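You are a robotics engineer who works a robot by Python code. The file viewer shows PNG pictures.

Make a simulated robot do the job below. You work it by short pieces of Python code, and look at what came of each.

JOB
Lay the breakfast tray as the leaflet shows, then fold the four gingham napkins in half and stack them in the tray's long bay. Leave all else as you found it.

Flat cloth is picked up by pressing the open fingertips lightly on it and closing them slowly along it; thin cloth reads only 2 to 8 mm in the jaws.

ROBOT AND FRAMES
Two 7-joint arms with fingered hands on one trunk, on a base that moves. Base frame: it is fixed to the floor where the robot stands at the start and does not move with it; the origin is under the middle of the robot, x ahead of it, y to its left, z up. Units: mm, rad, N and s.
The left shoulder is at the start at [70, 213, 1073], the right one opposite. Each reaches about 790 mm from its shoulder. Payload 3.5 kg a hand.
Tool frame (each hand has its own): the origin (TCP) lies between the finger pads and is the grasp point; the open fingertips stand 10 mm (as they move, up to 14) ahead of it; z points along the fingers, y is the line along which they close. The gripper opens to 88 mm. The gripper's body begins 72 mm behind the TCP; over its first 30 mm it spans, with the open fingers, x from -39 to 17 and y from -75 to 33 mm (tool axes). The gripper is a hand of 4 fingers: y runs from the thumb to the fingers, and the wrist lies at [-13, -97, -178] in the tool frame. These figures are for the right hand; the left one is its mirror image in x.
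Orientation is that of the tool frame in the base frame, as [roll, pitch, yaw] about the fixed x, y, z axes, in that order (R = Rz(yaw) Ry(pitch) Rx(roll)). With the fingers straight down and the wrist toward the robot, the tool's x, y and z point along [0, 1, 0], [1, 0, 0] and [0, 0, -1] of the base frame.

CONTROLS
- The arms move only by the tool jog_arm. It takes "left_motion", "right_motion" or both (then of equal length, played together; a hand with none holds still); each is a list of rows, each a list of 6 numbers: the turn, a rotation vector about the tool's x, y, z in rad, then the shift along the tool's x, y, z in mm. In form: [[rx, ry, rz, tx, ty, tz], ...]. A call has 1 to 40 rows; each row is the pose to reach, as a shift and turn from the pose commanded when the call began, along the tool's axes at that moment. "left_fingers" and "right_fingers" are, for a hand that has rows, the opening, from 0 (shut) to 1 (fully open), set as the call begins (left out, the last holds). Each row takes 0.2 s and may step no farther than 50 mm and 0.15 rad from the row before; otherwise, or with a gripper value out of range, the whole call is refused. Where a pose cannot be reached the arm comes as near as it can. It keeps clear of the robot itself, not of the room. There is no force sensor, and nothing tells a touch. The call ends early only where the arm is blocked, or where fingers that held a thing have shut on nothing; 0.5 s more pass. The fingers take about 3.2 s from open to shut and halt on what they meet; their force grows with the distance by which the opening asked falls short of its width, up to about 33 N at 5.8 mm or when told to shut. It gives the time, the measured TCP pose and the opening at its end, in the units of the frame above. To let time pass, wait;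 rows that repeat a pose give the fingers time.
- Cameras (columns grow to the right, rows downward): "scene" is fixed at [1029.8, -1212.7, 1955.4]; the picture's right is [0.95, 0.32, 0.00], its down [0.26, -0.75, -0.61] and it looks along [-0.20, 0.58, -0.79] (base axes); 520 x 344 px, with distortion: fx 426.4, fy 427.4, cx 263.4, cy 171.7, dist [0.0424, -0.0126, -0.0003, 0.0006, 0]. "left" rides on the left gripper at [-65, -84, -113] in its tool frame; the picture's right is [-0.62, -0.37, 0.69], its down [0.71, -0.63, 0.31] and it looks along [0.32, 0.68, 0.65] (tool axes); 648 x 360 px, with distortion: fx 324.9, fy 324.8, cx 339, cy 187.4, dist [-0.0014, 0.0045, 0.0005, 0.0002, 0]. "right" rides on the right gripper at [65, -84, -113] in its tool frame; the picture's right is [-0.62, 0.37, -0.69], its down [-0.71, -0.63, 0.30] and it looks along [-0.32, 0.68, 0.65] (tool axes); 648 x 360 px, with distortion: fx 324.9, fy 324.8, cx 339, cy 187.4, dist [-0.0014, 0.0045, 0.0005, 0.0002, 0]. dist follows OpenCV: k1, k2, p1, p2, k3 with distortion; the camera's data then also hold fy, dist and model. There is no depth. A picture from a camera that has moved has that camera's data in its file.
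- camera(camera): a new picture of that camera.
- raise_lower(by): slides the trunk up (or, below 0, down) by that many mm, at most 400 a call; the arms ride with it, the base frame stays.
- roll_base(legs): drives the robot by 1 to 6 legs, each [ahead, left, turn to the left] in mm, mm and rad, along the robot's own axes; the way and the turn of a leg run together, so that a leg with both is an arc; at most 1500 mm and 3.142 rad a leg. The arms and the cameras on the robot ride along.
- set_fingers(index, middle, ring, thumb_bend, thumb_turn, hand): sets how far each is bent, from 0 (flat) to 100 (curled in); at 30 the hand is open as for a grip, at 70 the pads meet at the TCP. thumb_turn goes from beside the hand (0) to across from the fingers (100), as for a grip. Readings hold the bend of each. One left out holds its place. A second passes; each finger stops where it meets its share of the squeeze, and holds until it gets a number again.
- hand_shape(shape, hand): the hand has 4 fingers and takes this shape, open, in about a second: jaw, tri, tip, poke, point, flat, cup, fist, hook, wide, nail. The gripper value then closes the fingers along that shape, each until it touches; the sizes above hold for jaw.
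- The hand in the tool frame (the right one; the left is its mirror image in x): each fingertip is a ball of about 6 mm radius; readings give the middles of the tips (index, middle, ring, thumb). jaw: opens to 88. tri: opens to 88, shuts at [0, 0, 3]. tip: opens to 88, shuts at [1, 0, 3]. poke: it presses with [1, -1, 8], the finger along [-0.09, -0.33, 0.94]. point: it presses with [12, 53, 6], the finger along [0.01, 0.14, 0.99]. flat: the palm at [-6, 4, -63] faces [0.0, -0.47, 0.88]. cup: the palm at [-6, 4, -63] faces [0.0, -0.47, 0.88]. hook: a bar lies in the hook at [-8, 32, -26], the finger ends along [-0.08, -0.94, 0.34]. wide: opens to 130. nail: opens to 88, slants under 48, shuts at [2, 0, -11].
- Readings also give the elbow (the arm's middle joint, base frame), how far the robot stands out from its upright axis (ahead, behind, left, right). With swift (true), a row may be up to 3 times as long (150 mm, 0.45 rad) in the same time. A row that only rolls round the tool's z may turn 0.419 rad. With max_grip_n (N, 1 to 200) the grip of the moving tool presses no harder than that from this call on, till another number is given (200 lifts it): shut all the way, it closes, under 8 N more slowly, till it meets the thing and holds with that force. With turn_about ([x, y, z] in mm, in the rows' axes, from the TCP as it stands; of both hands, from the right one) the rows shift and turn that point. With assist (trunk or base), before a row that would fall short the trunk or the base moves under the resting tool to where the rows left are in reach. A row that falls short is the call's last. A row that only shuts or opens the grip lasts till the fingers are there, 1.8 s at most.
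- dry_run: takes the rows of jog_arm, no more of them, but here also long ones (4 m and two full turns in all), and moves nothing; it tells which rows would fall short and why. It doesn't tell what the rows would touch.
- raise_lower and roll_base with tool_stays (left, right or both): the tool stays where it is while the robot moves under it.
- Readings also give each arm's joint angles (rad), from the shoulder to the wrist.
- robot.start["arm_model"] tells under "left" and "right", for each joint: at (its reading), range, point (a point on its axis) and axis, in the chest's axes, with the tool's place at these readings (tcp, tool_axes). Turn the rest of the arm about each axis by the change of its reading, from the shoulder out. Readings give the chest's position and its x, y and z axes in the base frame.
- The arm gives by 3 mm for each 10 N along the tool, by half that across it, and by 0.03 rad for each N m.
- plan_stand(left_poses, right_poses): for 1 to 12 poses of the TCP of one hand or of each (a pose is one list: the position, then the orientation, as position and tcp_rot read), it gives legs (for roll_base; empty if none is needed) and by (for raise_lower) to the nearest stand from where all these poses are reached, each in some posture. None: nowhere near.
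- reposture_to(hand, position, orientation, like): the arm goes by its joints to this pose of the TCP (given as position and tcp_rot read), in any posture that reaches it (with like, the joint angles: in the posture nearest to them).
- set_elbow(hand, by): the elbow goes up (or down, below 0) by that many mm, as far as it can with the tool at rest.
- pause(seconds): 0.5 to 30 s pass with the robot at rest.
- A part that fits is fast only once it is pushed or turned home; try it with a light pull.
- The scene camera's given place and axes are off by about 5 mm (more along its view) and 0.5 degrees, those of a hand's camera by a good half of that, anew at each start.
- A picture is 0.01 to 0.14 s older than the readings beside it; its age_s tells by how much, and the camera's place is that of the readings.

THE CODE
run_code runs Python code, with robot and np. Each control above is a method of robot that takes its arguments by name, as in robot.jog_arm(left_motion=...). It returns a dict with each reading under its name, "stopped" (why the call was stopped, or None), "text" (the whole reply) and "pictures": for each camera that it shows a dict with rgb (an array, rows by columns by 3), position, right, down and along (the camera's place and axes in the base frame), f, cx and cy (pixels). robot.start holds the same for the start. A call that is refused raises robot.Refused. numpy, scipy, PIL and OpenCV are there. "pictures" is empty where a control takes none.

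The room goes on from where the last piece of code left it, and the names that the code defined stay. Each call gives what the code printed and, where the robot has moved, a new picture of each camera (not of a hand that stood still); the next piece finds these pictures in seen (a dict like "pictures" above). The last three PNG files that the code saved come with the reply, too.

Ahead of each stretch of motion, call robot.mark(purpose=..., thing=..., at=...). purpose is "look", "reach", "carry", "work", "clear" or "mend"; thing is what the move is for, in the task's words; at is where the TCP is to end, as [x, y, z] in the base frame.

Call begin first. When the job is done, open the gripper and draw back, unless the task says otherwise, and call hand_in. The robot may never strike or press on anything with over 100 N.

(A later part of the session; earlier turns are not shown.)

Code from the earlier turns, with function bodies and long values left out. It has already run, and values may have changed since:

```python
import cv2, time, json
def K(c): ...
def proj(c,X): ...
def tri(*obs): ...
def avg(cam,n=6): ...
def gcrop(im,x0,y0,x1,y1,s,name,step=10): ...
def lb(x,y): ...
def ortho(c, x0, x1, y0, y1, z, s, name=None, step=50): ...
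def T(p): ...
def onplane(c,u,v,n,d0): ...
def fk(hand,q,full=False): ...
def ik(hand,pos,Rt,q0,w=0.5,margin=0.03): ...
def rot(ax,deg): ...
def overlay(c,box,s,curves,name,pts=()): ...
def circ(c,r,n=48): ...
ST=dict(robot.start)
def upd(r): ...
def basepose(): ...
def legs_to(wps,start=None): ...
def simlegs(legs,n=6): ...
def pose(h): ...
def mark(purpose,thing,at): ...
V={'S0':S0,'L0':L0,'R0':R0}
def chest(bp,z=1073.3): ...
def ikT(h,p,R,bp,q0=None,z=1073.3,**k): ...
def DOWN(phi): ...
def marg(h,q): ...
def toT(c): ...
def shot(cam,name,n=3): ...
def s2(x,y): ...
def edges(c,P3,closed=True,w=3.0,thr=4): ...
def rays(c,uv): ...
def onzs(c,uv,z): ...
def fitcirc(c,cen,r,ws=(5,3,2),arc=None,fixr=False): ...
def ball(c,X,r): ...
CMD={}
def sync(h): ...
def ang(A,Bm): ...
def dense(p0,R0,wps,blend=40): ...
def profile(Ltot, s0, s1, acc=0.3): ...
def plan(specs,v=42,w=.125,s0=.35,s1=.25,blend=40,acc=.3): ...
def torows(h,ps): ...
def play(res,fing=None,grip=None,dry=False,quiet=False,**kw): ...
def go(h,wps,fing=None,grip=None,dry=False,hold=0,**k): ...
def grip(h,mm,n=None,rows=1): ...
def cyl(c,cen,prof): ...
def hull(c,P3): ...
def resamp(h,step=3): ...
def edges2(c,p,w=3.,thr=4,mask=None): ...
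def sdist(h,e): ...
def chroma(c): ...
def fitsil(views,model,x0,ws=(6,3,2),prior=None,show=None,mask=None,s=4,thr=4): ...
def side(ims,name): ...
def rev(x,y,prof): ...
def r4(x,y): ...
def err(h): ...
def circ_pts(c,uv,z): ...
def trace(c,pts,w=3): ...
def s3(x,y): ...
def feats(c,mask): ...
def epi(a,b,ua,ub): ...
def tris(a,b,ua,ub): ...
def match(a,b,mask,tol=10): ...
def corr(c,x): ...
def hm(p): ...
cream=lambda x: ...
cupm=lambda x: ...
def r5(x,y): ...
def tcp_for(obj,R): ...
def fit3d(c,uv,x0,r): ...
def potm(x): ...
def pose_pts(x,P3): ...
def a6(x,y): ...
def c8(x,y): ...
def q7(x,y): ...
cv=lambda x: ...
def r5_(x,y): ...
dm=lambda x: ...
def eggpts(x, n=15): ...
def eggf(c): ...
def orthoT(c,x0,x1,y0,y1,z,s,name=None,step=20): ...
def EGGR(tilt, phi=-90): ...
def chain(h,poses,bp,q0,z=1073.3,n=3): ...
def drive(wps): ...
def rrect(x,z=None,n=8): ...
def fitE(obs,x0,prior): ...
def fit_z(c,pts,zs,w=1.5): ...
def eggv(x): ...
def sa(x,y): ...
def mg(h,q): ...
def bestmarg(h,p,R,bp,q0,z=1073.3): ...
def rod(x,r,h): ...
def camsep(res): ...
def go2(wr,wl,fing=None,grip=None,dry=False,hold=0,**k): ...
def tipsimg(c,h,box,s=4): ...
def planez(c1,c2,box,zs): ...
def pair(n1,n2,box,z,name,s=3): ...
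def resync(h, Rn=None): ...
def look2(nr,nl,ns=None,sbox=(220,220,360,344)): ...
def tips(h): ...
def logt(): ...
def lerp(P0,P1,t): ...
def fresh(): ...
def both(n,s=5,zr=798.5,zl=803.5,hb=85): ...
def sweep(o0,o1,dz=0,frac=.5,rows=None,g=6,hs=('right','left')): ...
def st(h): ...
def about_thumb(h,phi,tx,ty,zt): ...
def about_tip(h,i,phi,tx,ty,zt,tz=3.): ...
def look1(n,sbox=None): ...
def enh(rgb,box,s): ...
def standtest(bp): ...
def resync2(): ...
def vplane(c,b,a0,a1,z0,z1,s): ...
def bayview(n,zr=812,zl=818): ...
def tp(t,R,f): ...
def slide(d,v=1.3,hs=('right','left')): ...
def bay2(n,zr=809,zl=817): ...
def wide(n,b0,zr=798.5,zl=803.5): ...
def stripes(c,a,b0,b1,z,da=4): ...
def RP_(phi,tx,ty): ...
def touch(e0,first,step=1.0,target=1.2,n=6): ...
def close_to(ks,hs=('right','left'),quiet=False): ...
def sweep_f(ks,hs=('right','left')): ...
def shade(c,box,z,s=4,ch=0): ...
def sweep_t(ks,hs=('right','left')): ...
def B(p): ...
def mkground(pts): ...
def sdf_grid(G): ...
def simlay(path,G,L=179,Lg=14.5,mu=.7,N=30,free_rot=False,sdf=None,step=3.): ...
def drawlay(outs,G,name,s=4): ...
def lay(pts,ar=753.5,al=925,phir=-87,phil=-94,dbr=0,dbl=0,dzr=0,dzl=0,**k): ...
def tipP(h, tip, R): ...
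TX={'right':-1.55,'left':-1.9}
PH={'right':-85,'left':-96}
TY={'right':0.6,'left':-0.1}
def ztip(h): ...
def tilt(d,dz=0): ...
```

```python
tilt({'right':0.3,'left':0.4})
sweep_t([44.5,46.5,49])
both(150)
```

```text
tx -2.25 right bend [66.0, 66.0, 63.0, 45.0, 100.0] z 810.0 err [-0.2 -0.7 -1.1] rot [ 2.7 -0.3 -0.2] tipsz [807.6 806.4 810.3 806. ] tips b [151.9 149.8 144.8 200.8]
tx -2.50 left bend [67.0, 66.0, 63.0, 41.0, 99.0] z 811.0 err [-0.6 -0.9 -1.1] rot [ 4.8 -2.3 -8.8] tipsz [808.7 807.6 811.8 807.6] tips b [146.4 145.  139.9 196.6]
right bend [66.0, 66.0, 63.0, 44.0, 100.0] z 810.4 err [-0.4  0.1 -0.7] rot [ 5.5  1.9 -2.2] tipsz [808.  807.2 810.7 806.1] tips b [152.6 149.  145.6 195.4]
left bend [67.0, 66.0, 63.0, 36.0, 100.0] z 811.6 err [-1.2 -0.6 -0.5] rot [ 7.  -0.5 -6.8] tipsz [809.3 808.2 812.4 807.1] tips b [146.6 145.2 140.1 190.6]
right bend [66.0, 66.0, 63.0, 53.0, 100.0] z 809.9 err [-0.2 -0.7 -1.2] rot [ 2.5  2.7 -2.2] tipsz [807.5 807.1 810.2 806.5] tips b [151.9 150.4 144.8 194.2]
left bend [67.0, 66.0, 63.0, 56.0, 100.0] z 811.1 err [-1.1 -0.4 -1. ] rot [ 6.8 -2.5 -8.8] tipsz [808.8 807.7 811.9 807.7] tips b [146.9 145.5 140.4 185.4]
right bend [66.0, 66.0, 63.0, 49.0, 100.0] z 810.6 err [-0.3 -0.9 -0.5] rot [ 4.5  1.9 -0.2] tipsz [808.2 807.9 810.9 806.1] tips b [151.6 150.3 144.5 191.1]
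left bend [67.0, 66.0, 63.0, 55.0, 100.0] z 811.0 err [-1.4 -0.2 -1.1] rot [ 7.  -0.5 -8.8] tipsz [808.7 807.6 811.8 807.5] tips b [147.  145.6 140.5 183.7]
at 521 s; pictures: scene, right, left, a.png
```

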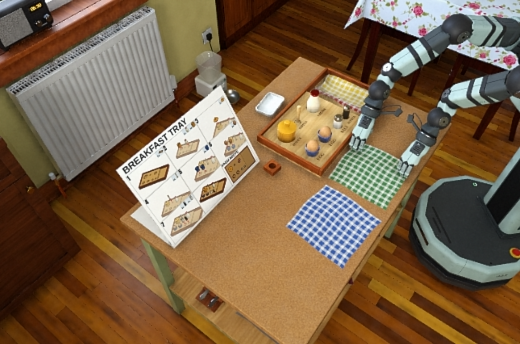

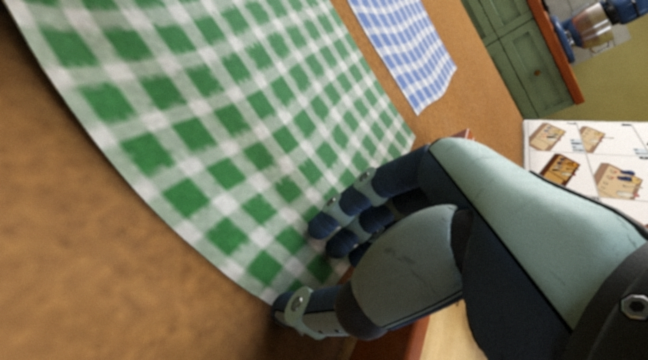

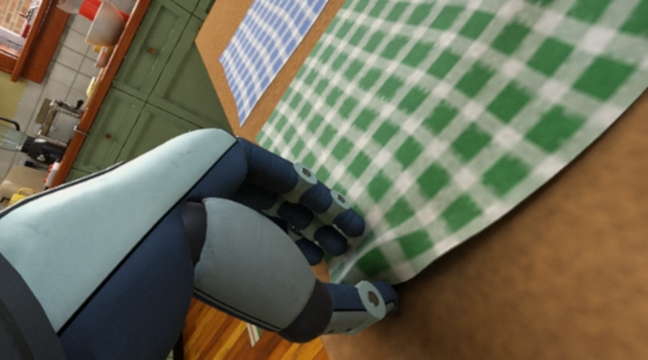

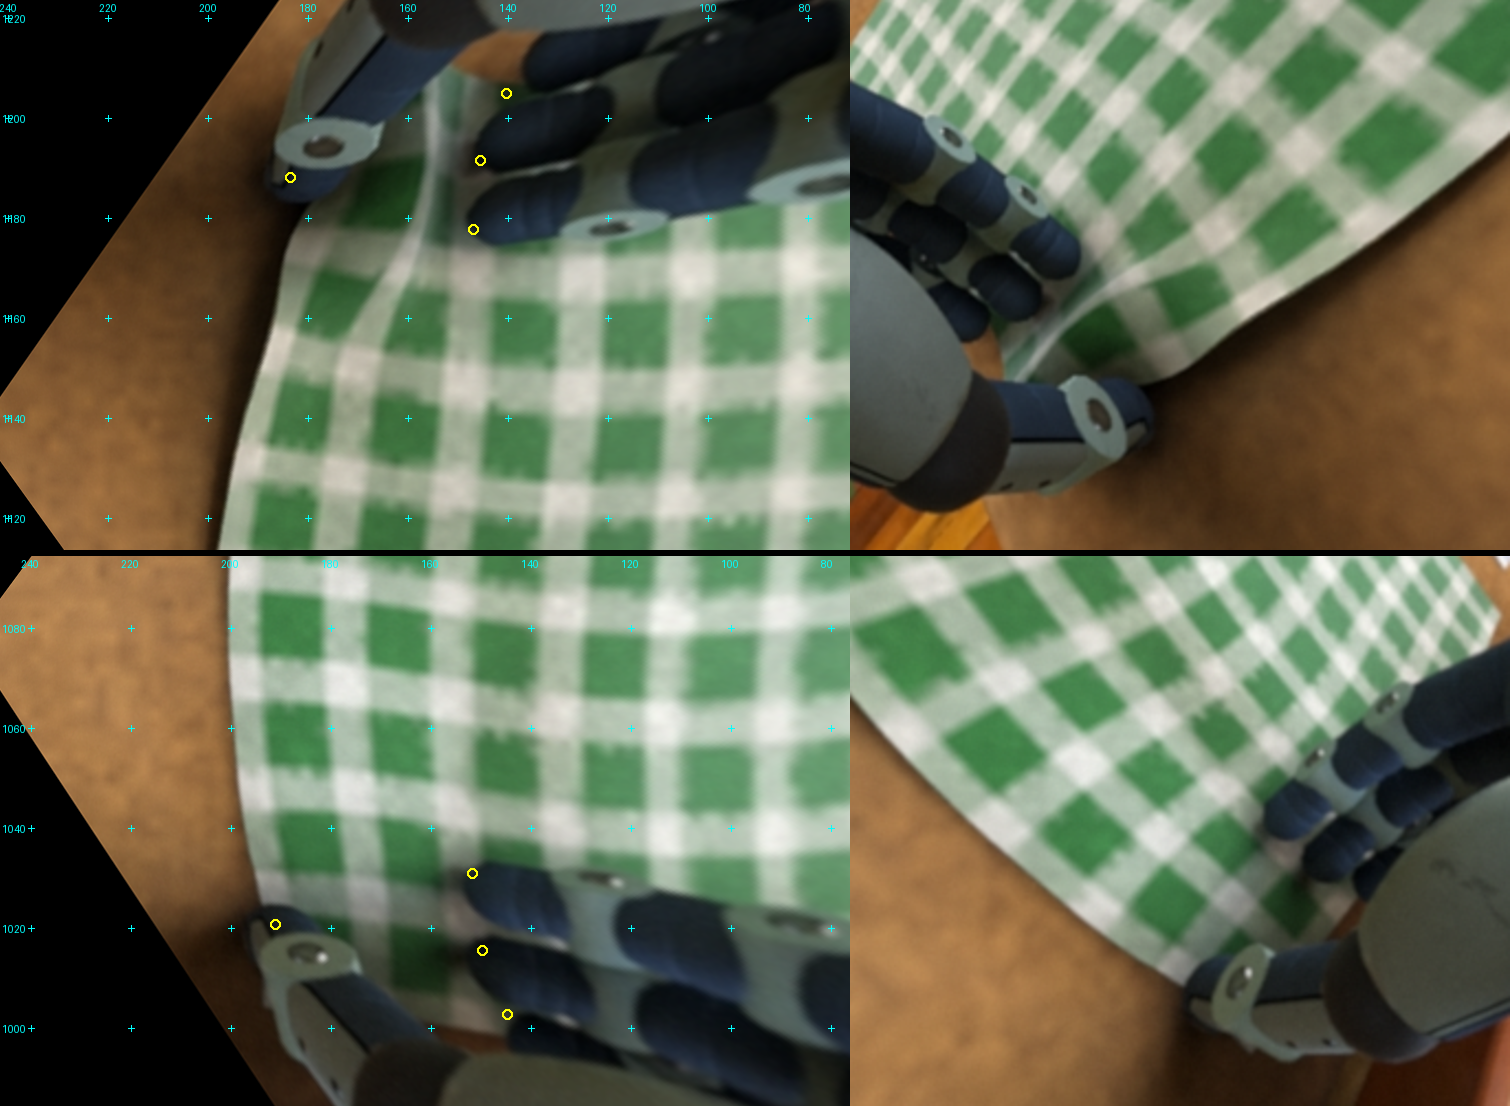

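```python
tilt({'right':0.3,'left':0.2})
sweep_t([51,53,56])
both(151)
```

```text
tx -1.95 right bend [66.0, 66.0, 63.0, 50.0, 100.0] z 810.4 err [-0.1 -0.7 -0.7] rot [-0.7  1.4 -1.2] tipsz [808.  808.  810.7 805.4] tips b [151.9 149.8 144.8 191.5]
tx -2.30 left bend [67.0, 66.0, 63.0, 55.0, 100.0] z 811.1 err [-1.2 -0.1 -1. ] rot [ 3.6 -0.1 -8.8] tipsz [808.8 807.7 811.9 807.6] tips b [147.2 145.7 140.6 183.9]
right bend [66.0, 66.0, 63.0, 55.0, 100.0] z 810.1 err [-0.9 -0.1 -1. ] rot [ 0.3  1.5 -2.2] tipsz [807.7 807.4 810.4 806.7] tips b [152.5 151.5 145.4 190.2]
left bend [67.0, 66.0, 63.0, 58.0, 100.0] z 811.1 err [-0.9 -0.1 -1. ] rot [ 3.3 -2.1 -8.8] tipsz [808.8 807.7 811.9 807.5] tips b [147.2 145.7 140.6 183.7]
right bend [66.0, 66.0, 63.0, 59.0, 100.0] z 810.2 err [-0.  -0.8 -0.9] rot [-2.7  1.2 -2.2] tipsz [807.8 806.7 810.5 806.7] tips b [151.7 149.6 144.7 189.6]
left bend [67.0, 66.0, 63.0, 56.0, 100.0] z 811.6 err [-0.4  0.3 -0.5] rot [ 5.3 -2.3  0.2] tipsz [809.3 808.2 812.4 807.3] tips b [147.5 146.2 141.2 181.5]
right bend [66.0, 66.0, 63.0, 58.0, 100.0] z 810.6 err [ 0.3 -1.4 -0.5] rot [-2.7  1.2 -2.2] tipsz [808.2 808.5 810.9 806.3] tips b [151.2 150.  144.1 184.7]
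left bend [67.0, 66.0, 63.0, 59.0, 100.0] z 811.0 err [-0.5  0.1 -1.1] rot [ 7.3 -2.5  0.2] tipsz [808.6 807.5 811.7 809.1] tips b [147.3 146.  141.  174.6]
at 530 s; pictures: scene, right, left, a.png
```

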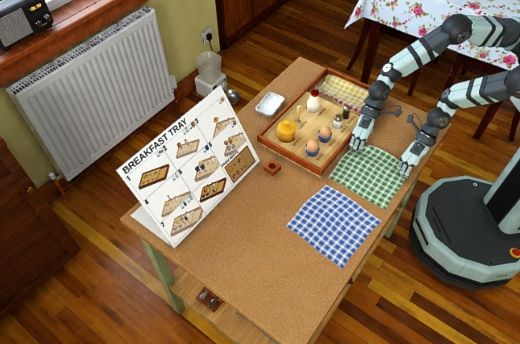

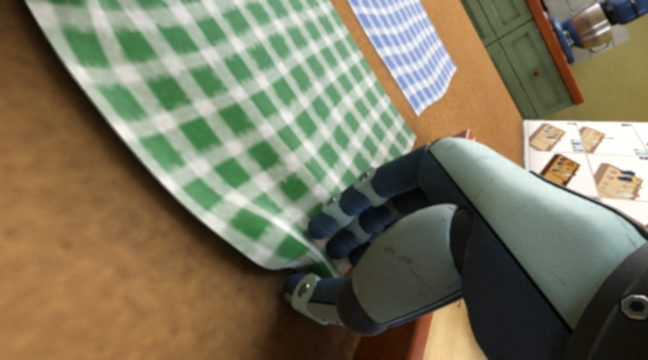

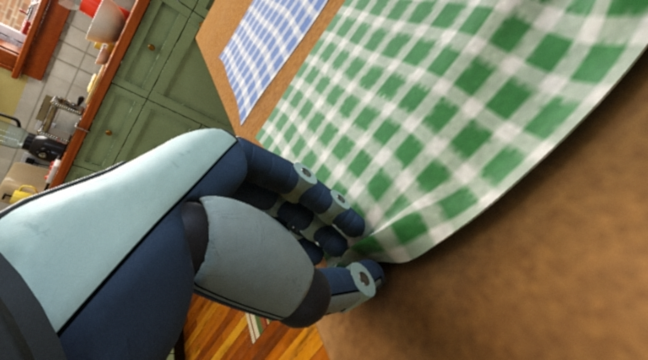

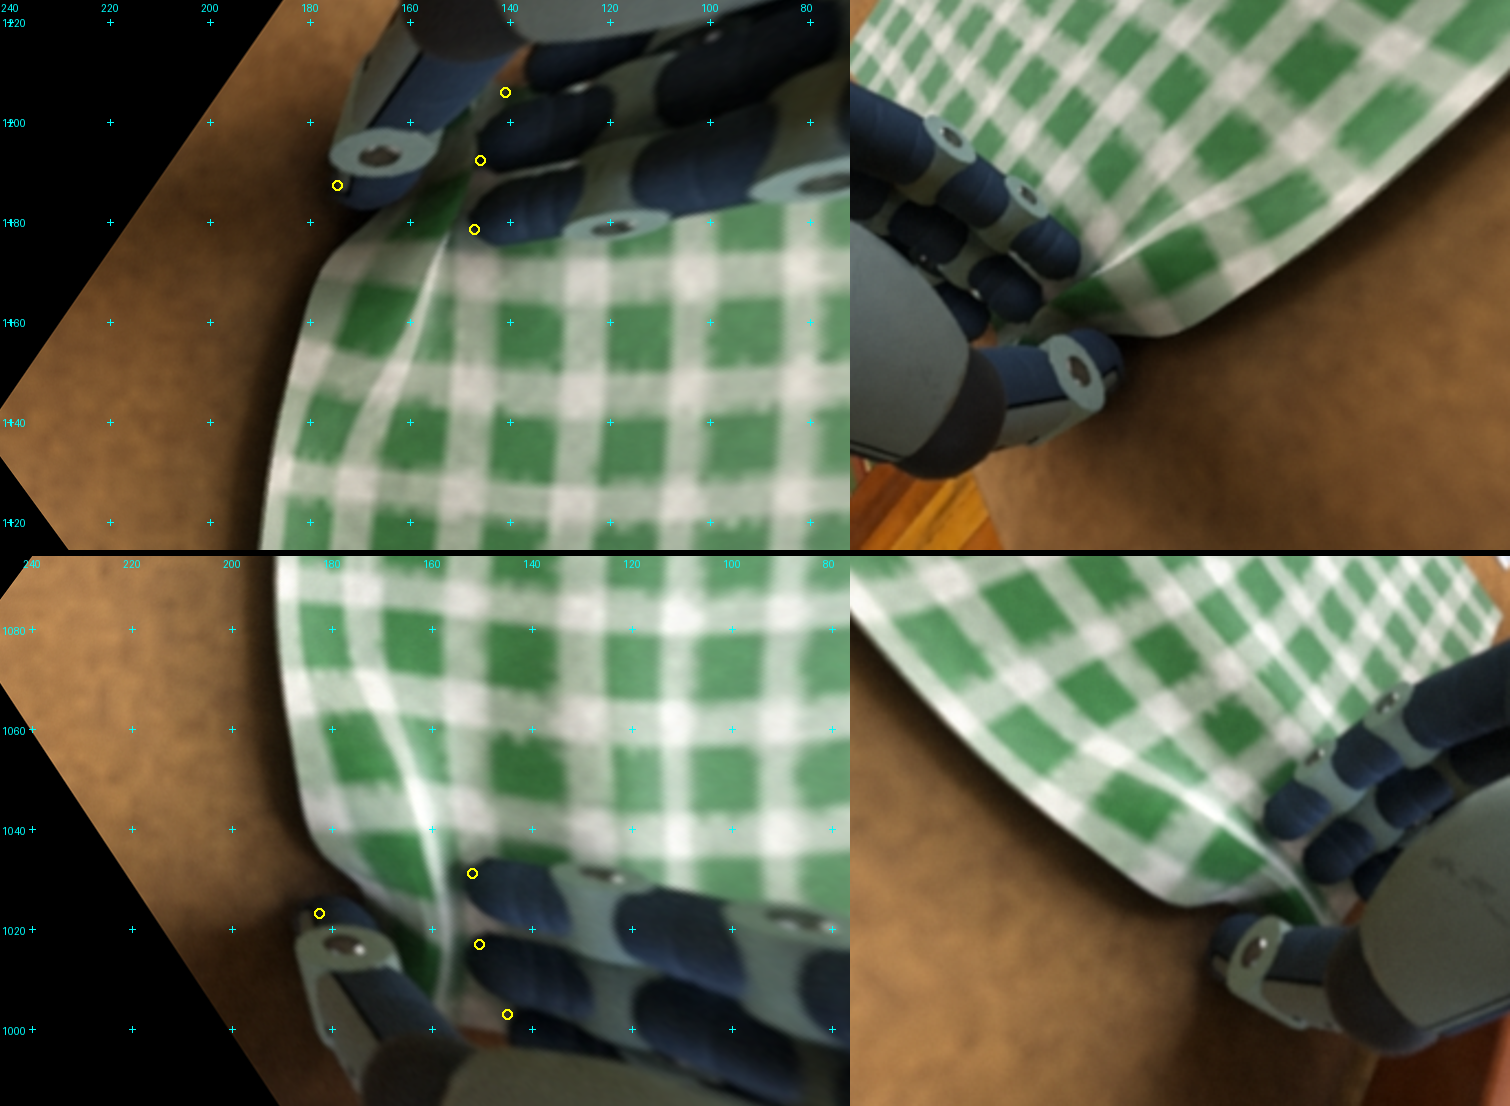

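```python
tilt({'right':0.5,'left':0.5},0.1)
sweep_t([61,66,69])
both(152)
```

```text
tx -1.45 right bend [66.0, 66.0, 63.0, 59.0, 100.0] z 810.6 err [-0.  -0.8 -0.7] rot [-1.6  3.3 -2.1] tipsz [808.1 807.1 810.8 806.8] tips b [151.7 150.1 144.7 182.5]
tx -1.80 left bend [67.0, 66.0, 63.0, 60.0, 100.0] z 811.1 err [-1.  -0.3 -1.2] rot [ 4.   1.8 -0.8] tipsz [808.7 807.5 811.7 809.1] tips b [146.9 145.6 140.5 172.6]
right bend [67.0, 67.0, 63.0, 60.0, 100.0] z 809.7 err [-0.2 -0.6 -1.6] rot [-2.6  3.3 -2.1] tipsz [807.2 807.1 809.9 806.8] tips b [152.  151.2 144.9 180.3]
left bend [67.0, 66.0, 63.0, 61.0, 100.0] z 811.1 err [-1.3 -0.2 -1.2] rot [ 4.   1.8 -0.8] tipsz [808.7 807.5 811.7 808.8] tips b [147.  145.7 140.7 172. ]
right bend [67.0, 66.0, 63.0, 67.0, 100.0] z 811.0 err [-0.3  0.4 -0.3] rot [ 0.4  3.5 -2.1] tipsz [808.5 807.7 811.2 806.3] tips b [153.  151.4 145.9 179. ]
left bend [67.0, 66.0, 63.0, 66.0, 100.0] z 811.3 err [-1.2  0.  -1. ] rot [ 4.   1.8 -0.8] tipsz [808.9 807.7 811.9 807.9] tips b [147.2 145.9 140.9 168.2]
right bend [66.0, 67.0, 63.0, 69.0, 100.0] z 809.9 err [ 0.  -0.9 -1.4] rot [-4.6  3.1 -2.1] tipsz [806.4 806.7 810.2 808.1] tips b [150.6 150.8 144.6 167.7]
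left bend [67.0, 66.0, 63.0, 68.0, 100.0] z 811.1 err [-1.2 -0.3 -1.2] rot [ 4.   1.8 -0.8] tipsz [808.7 807.5 811.7 809.4] tips b [146.9 145.6 140.6 164.7]
at 538 s; pictures: scene, right, left, a.png
```

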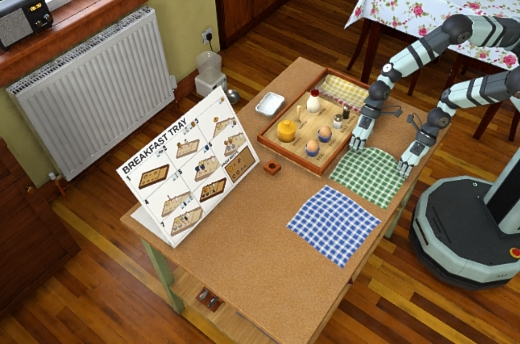

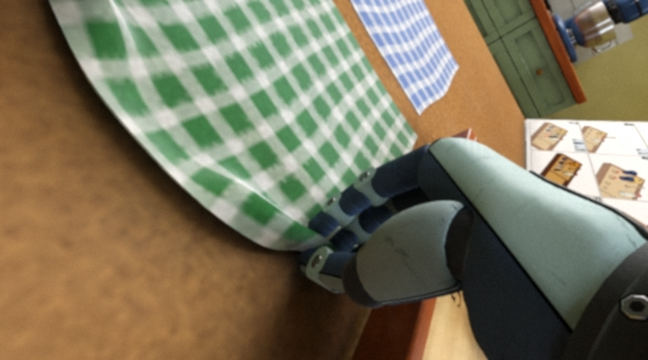

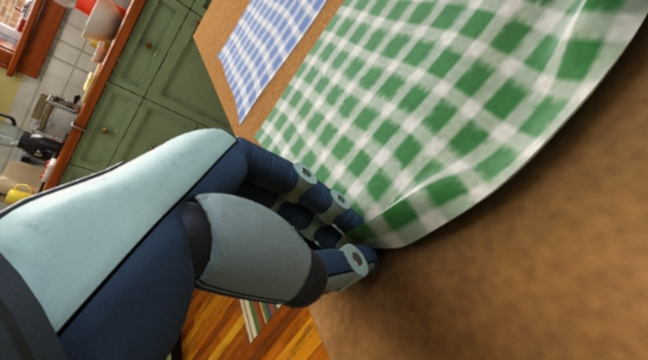

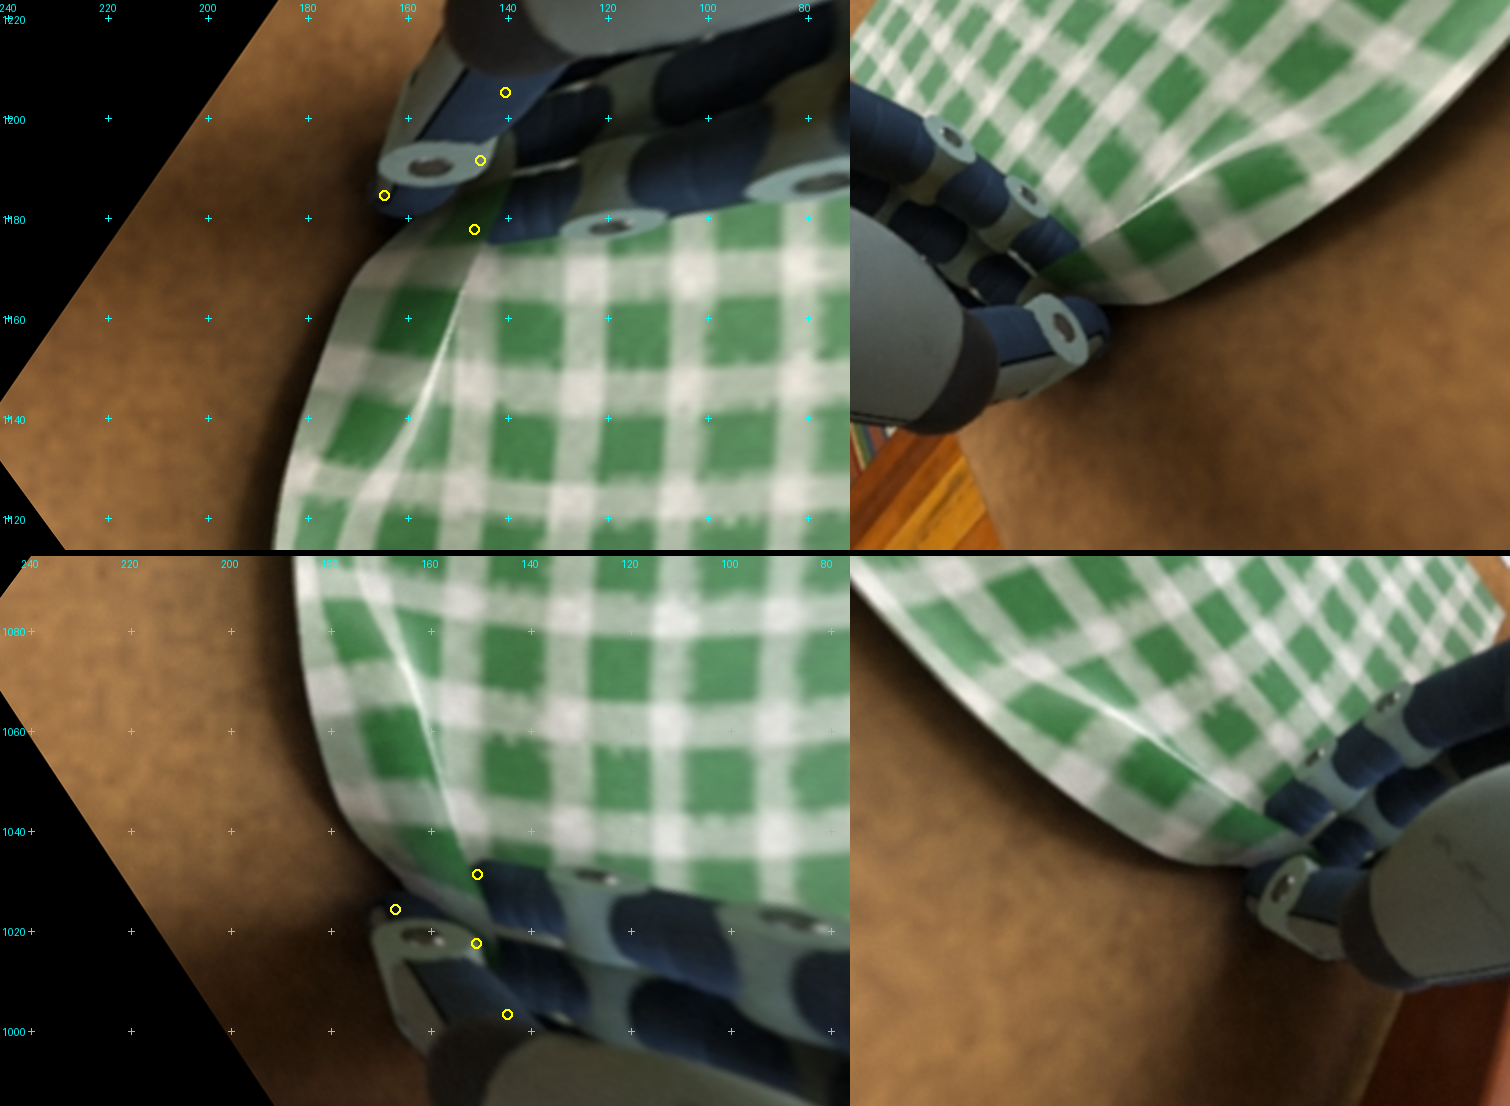

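```python
play({h:[(CMD[h][0]+[0,0,0.6],CMD[h][1])] for h in ('right','left')},grip=12,quiet=True)
close_to([70,73])
mark('carry','green napkin',[1023,150,875])
RG=RP_(-86,0,0);LG=RP_(-95,0,0)
go2([(np.array([1024.5,158,835]),RG),(np.array([1024,150,875]),RG)],[(np.array([1185,154,835]),LG),(np.array([1186,148,875]),LG)],v=10,blend=10)
look1(153,(320,100,460,230))
```

```text
right bend [70.0, 69.0, 70.0, 68.0, 100.0] z 810.4 err [-0.4 -1.2 -1.5] rot [-2.6  3.3 -2.1] tipsz [807.8 806.7 810.4 808. ] tips b [154.7 152.8 153.6 167.4]
left bend [70.0, 69.0, 70.0, 69.0, 100.0] z 811.3 err [-1.3 -0.5 -1.6] rot [ 4.   1.8 -0.8] tipsz [808.7 807.7 811.  808.4] tips b [151.2 148.2 148.5 163.3]
right bend [70.0, 71.0, 73.0, 70.0, 100.0] z 810.2 err [-0.4 -1.  -1.7] rot [-2.6  3.3 -2.1] tipsz [807.1 808.9 813.6 808. ] tips b [156.1 157.3 158.5 167.2]
left bend [71.0, 72.0, 73.0, 69.0, 100.0] z 811.0 err [-1.3 -0.3 -1.9] rot [ 4.   1.8 -0.8] tipsz [809.4 810.  814.6 808.9] tips b [151.6 152.6 154.  163.3]
right t=545.0 at [1023.9  149.2  873.8] err [-0.1 -0.8 -1.2] rot err mrad [-1.8  2.9  5.6] open 0.0
left t=545.0 at [1185.3  146.9  873.3] err [-0.7 -1.1 -1.7] rot err mrad [ 5.4 -2.5 -3.3] open 0.0
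at 545 s; pictures: scene, right, left, a.png, d.png
```

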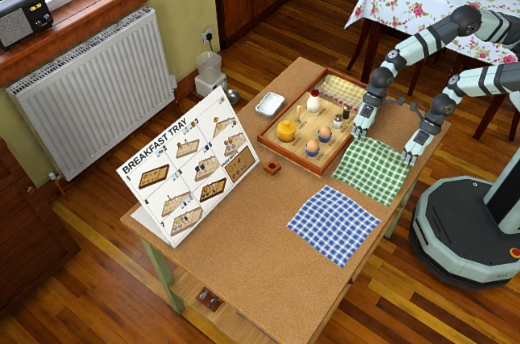

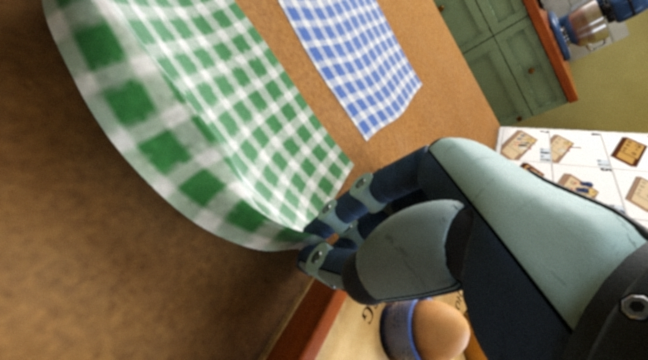

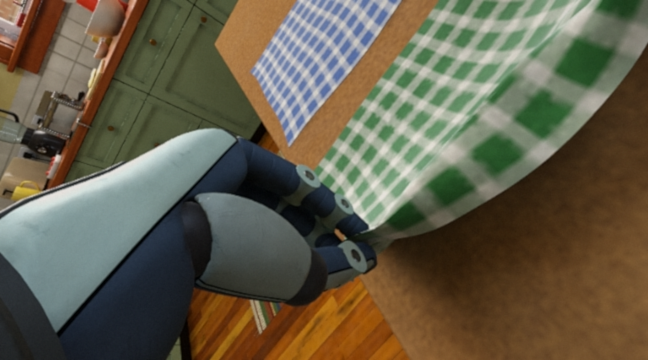

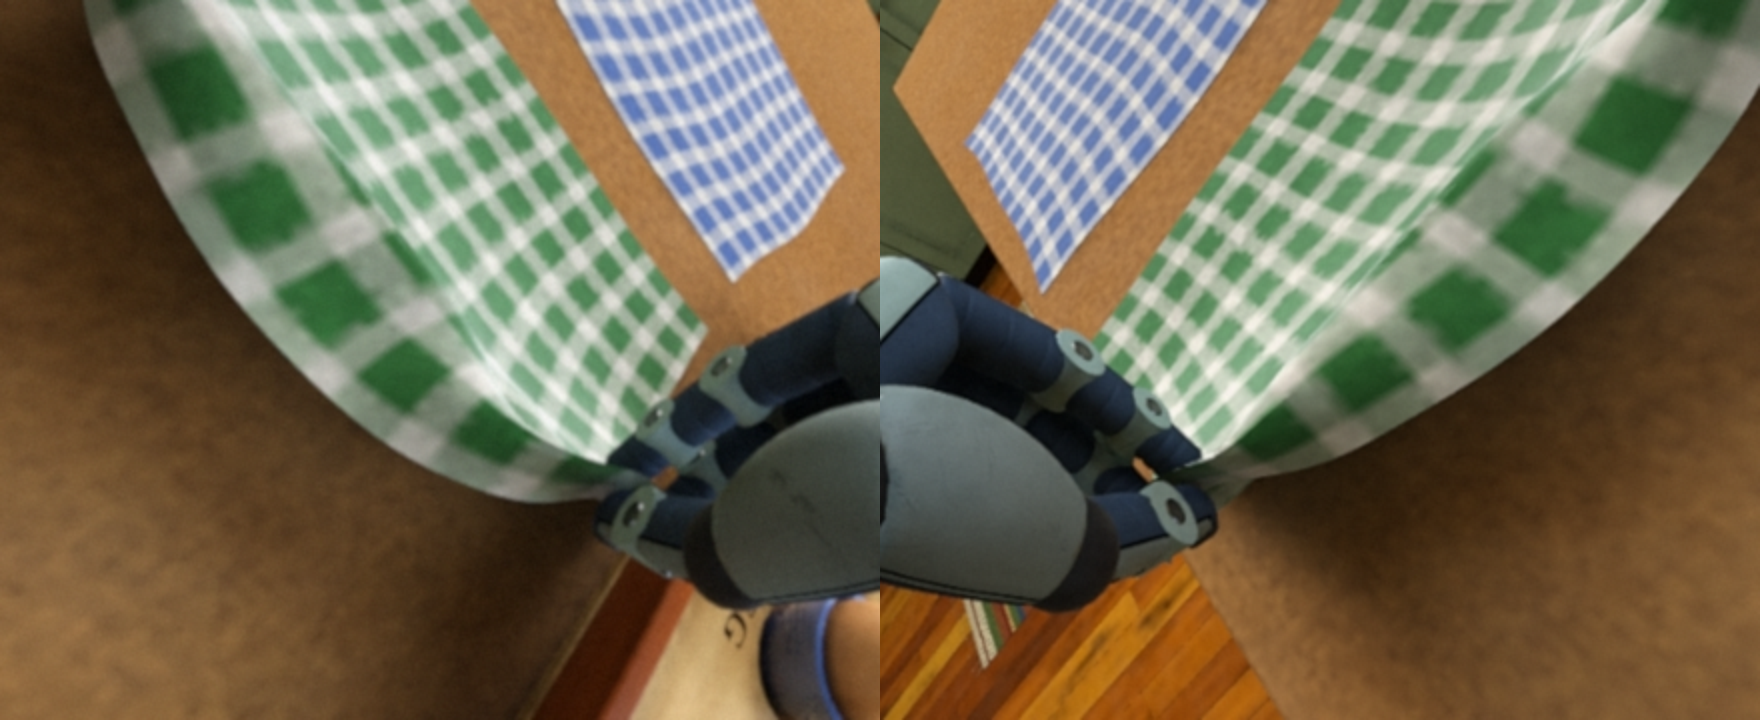

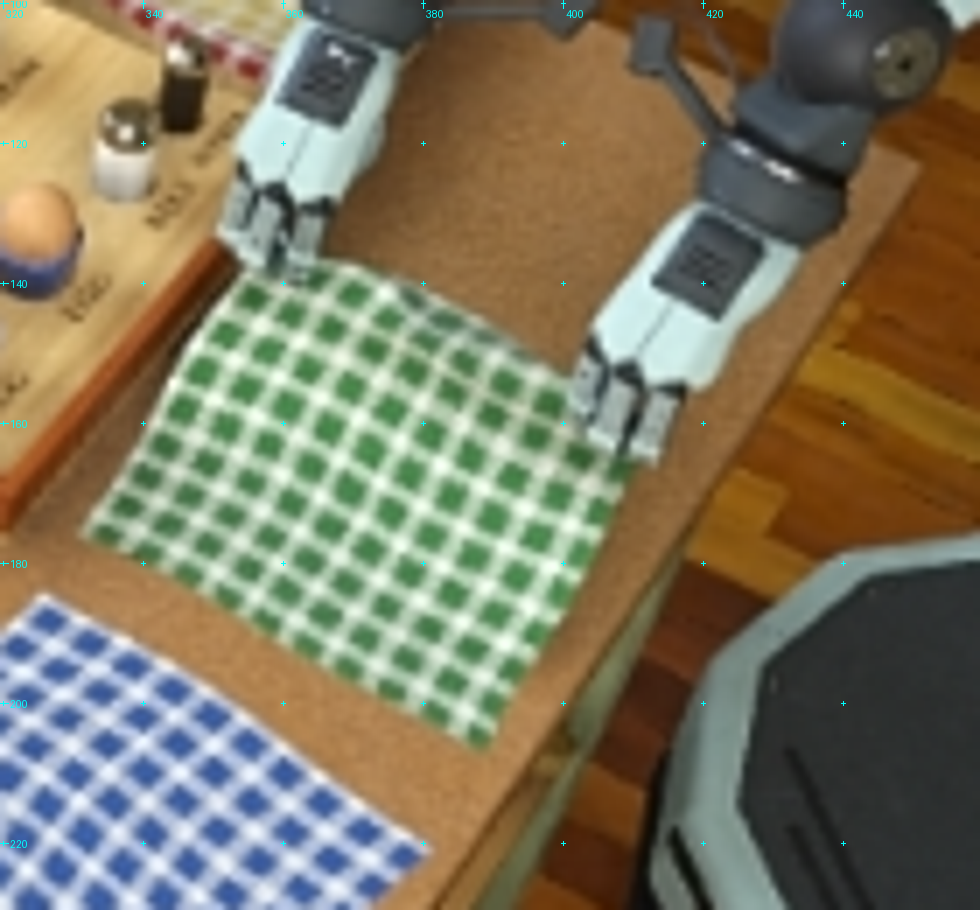

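```python
wr=[(np.array([1028,150,950]),RG),(np.array([1036,165,1015]),RG),(np.array([1050,215,1044]),RG)]
wl=[(np.array([1192,150,950]),LG),(np.array([1201,165,1015]),LG),(np.array([1215,215,1044]),LG)]
r=go2(wr,wl,v=16,blend=30,dry=True)
if 'every row is in reach' in r['text']:
    mark('carry','green napkin',[1050,215,1044])
    go2(wr,wl,v=16,blend=30)
    look1(154,(340,60,480,210))
```

```text
15 rows: every row is in reach
left fingertips at the last pose, as now bent (base frame): [[1214.0, -164.0, 1041.0], [1229.0, -168.0, 1042.0], [1243.0, -172.0, 1047.0], [1224.0, -155.0, 1041.0]]
right fingertips at the last pose, as now bent (base frame): [[1070.0, -118.0, 1039.0], [1056.0, -111.0, 1042.0], [1044.0, -107.0, 1046.0], [1068.0, -105.0, 1040.0]]
right t=548.5 at [1049.8  215.1 1042.4] err [-0.2  0.1 -1.6] rot err mrad [ 3.7 -1.7  5.6] open 0.0
left t=548.5 at [1213.8  212.7 1042.5] err [-1.2 -2.3 -1.5] rot err mrad [ 6.4 -2.6 -3.3] open 0.0
at 549 s; pictures: scene, right, left, a.png, d.png
```

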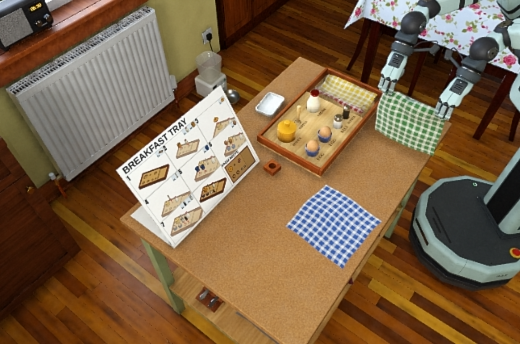

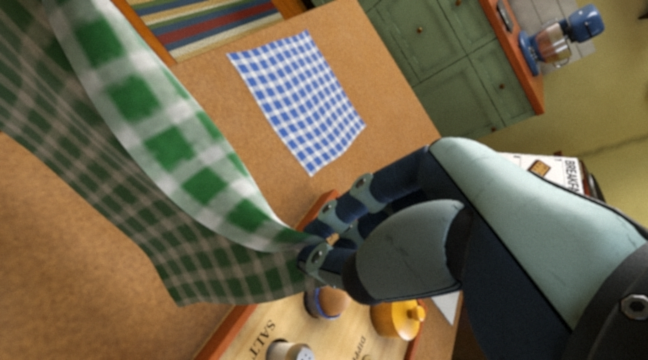

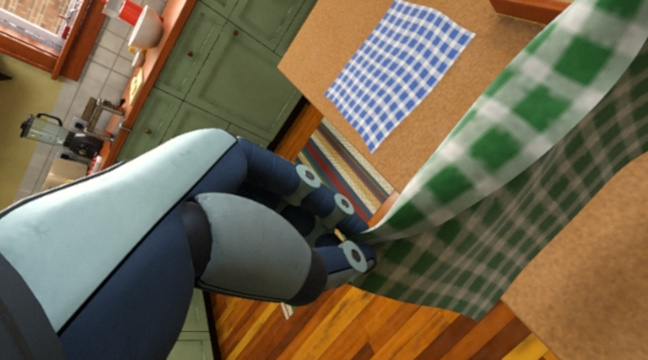

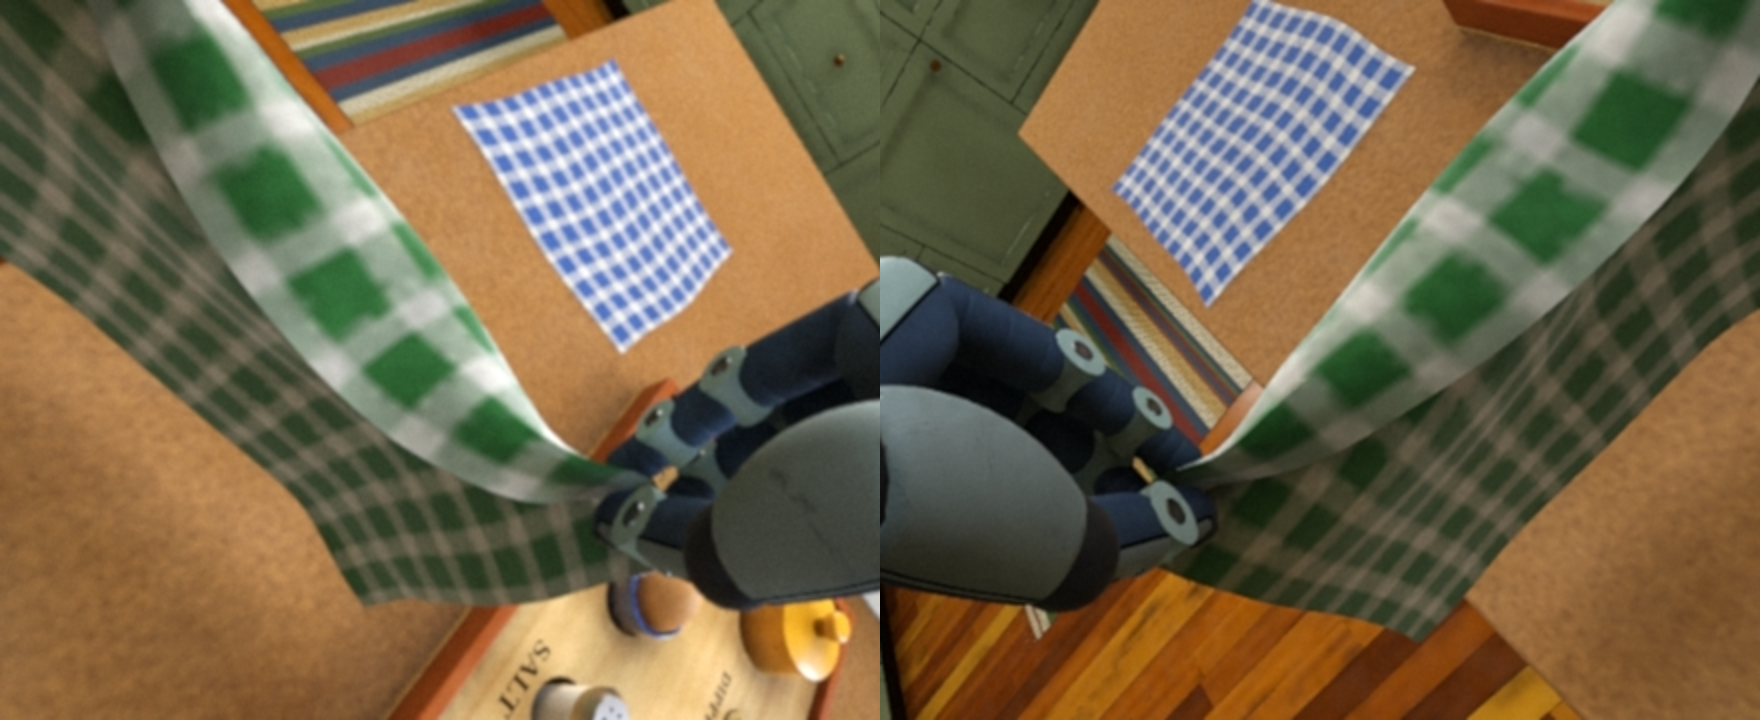

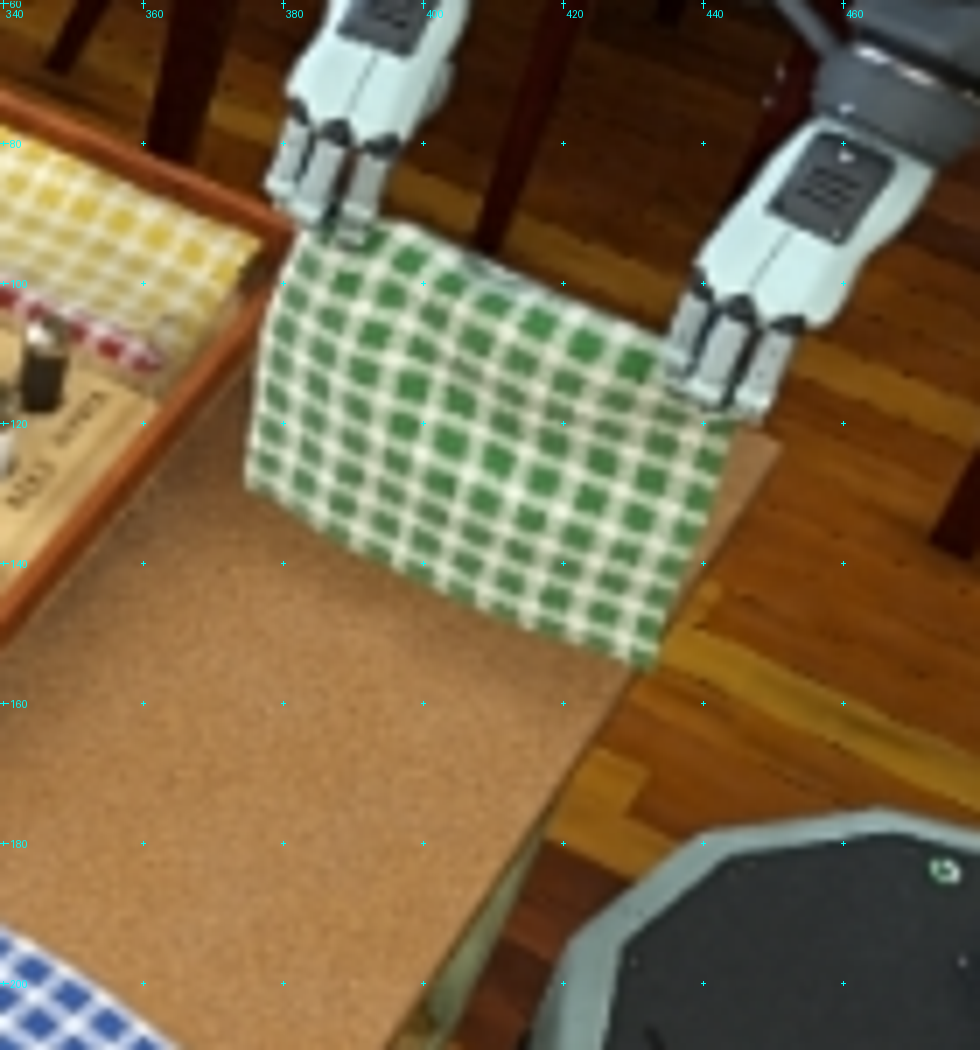

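```python
S=V['S154'];cr=V['R154'];cl=V['L154']
print('grn R',tri((S,374.6,128.6),(cr,182,302)))
print('grn L',tri((S,432.6,155.0),(cl,481,320)))
print('yel tube L (before slide)',tri((V['L142'],438,303.5),(V['R142'],42.5,19)),tri((V['L142'],438,303.5),(V['S142'],376.3,93.5)))
print('yel tube R',tri((V['R142'],312,354),(V['S140'],327.3,73.3)))
# stereo height map of the stack from the 144 pair
def hmap(c1,c2,a_s,b_s,zs,w=9):
    out=np.zeros((len(a_s),len(b_s)))
    g=lambda c:cv2.GaussianBlur((c['rgb'].astype(np.float32)[...,2]/(c['rgb'].astype(np.float32)[...,0]+5)),(0,0),.7)
    g1,g2=g(c1),g(c2);da,db=np.meshgrid(np.arange(-22,23,1.),np.arange(-w,w+1,1.))
    for i,a in enumerate(a_s):
        for j,b in enumerate(b_s):
            sc=[]
            for z in zs:
                P=np.stack([a+da,b+db,np.full_like(da,z)],-1).reshape(-1,3);v=[]
                for c,G,dz in((c1,g1,0),(c2,g2,0)):
                    uv=proj(c,P+[0,0,dz]).astype(np.float32);x=cv2.remap(G,uv[:,:1],uv[:,1:],cv2.INTER_LINEAR).ravel();v.append((x-x.mean())/(x.std()+1e-6))
                sc.append(np.mean(v[0]*v[1]))
            out[i,j]=zs[int(np.argmax(sc))] if max(sc)>.5 else np.nan
    return out
bs=[320,335,350,365,380,395,408,417]
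print(bs);print(hmap(V['L144'],V['L143'],[850,880],bs,np.arange(805,860,1.),5))
print(hmap(V['R144'],V['R143'],[850],bs,np.arange(805,860,1.),5))
print(hmap(V['R144'],V['L144'],[770,800,830],bs,np.arange(805,860,1.),5))
print(hmap(V['R143'],V['L143'],[860,890,915],bs,np.arange(805,860,1.),5))
```

```text
grn R (array([1041.3,  223.3,  861.2]), [1.2419509677835718, 1.2419509677833867])
grn L (array([1248.6,  224.3,  862.4]), [5.130820488356603, 5.130820488356251])
yel tube L (before slide) (array([943.9, 421.7, 832.4]), [0.3586303017869639, 0.3586303017868804]) (array([948.7, 422.7, 829.2]), [4.069554500790849, 4.0695545007906215])
yel tube R (array([735.9, 417.6, 828.7]), [0.06201364308269942, 0.0620136430824749])
[320, 335, 350, 365, 380, 395, 408, 417]
[[855. 815. 811. 806. 811. 815. 823. 827.]
 [819. 816. 812. 812. 812. 814. 824. 827.]]
[[842. 813. 809. 809. 809. 850.  nan  nan]]
[[841. 859. 834. 833. 829. 840.  nan  nan]
 [850. 826. 832. 830. 829. 824. 834. 838.]
 [851. 828. 830. 824. 826. 823. 831. 836.]]
[[843.  nan  nan  nan  nan  nan  nan 837.]
 [816. 822. 825. 830. 820. 808. 827. 831.]
 [ nan  nan 805. 815. 818. 809. 825. 828.]]
at 549 s; pictures: none, as the robot has not moved
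```

```python
mark('carry','green napkin',[752,405,1044])
drive([(1472,672,-133.8),(1395,748,-133.8),(1204,783,-133.8)]);resync2()
print(pose('right')[0],pose('left')[0])
G2=mkground([(225,828),(281,828),(283,807),(312,807),(315,814),(320,818),(330,821),(345,817),(362,813),(385,813),(397,817),(408,826),(417,830),(424,828),(427,825),(429,836),(441,836),(443,798),(505,798)]);sd2=sdf_grid(G2)
outs=[]
pS=[(419,1025,0),(419,1007,0),(408,1001,0),(392,988,0),(368,962,0),(342,930,0),(322,903,0),(318,888,0),(332,880,0),(350,868,-3),(367,851,-7),(381,834,-10)]
for Lg,dz in ((13,0),(16,0),(14,4),(14,-4)):
    o=simlay([(b,z+dz,t) for b,z,t in pS],G2,sdf=sd2,Lg=Lg,N=36,mu=1.3,L=178);outs.append(o)
    X=o[-1];s_=np.arange(len(X))[::-1]*178/36;dx=np.diff(X[:,0]);i=np.where((dx[:-1]<0)&(dx[1:]>=0))[0][-1]
    print(Lg,dz,X[-1].round(0),'apex',[round(X[:,0].min()) for X in o][6:],'s',round(s_[i]-178/36*(.5+dx[i]/(dx[i]-dx[i+1]))))
drawlay(outs[:2],G2,'b.png')
look1(155,(280,0,420,140))
```

```text
t 553.1 base [1206.1  780.8 -134. ] {'left': (array([-0.7, -0.3, -0.9]), np.float64(0.007)), 'right': (array([ 0.6,  1.9, -1.2]), np.float64(0.008))}
[ 754.8  406.1 1042.8] [ 918.5  403.4 1043.1]
13 0 [421. 832.] apex [322, 310, 310, 312, 326, 328] s 102
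16 0 [421. 833.] apex [321, 309, 309, 311, 316, 331] s 100
14 4 [398. 818.] apex [305, 298, 300, 302, 305, 308] s 95
14 -4 [426. 833.] apex [322, 310, 310, 312, 318, 332] s 103
at 554 s; pictures: scene, right, left, b.png, a.png, d.png
```

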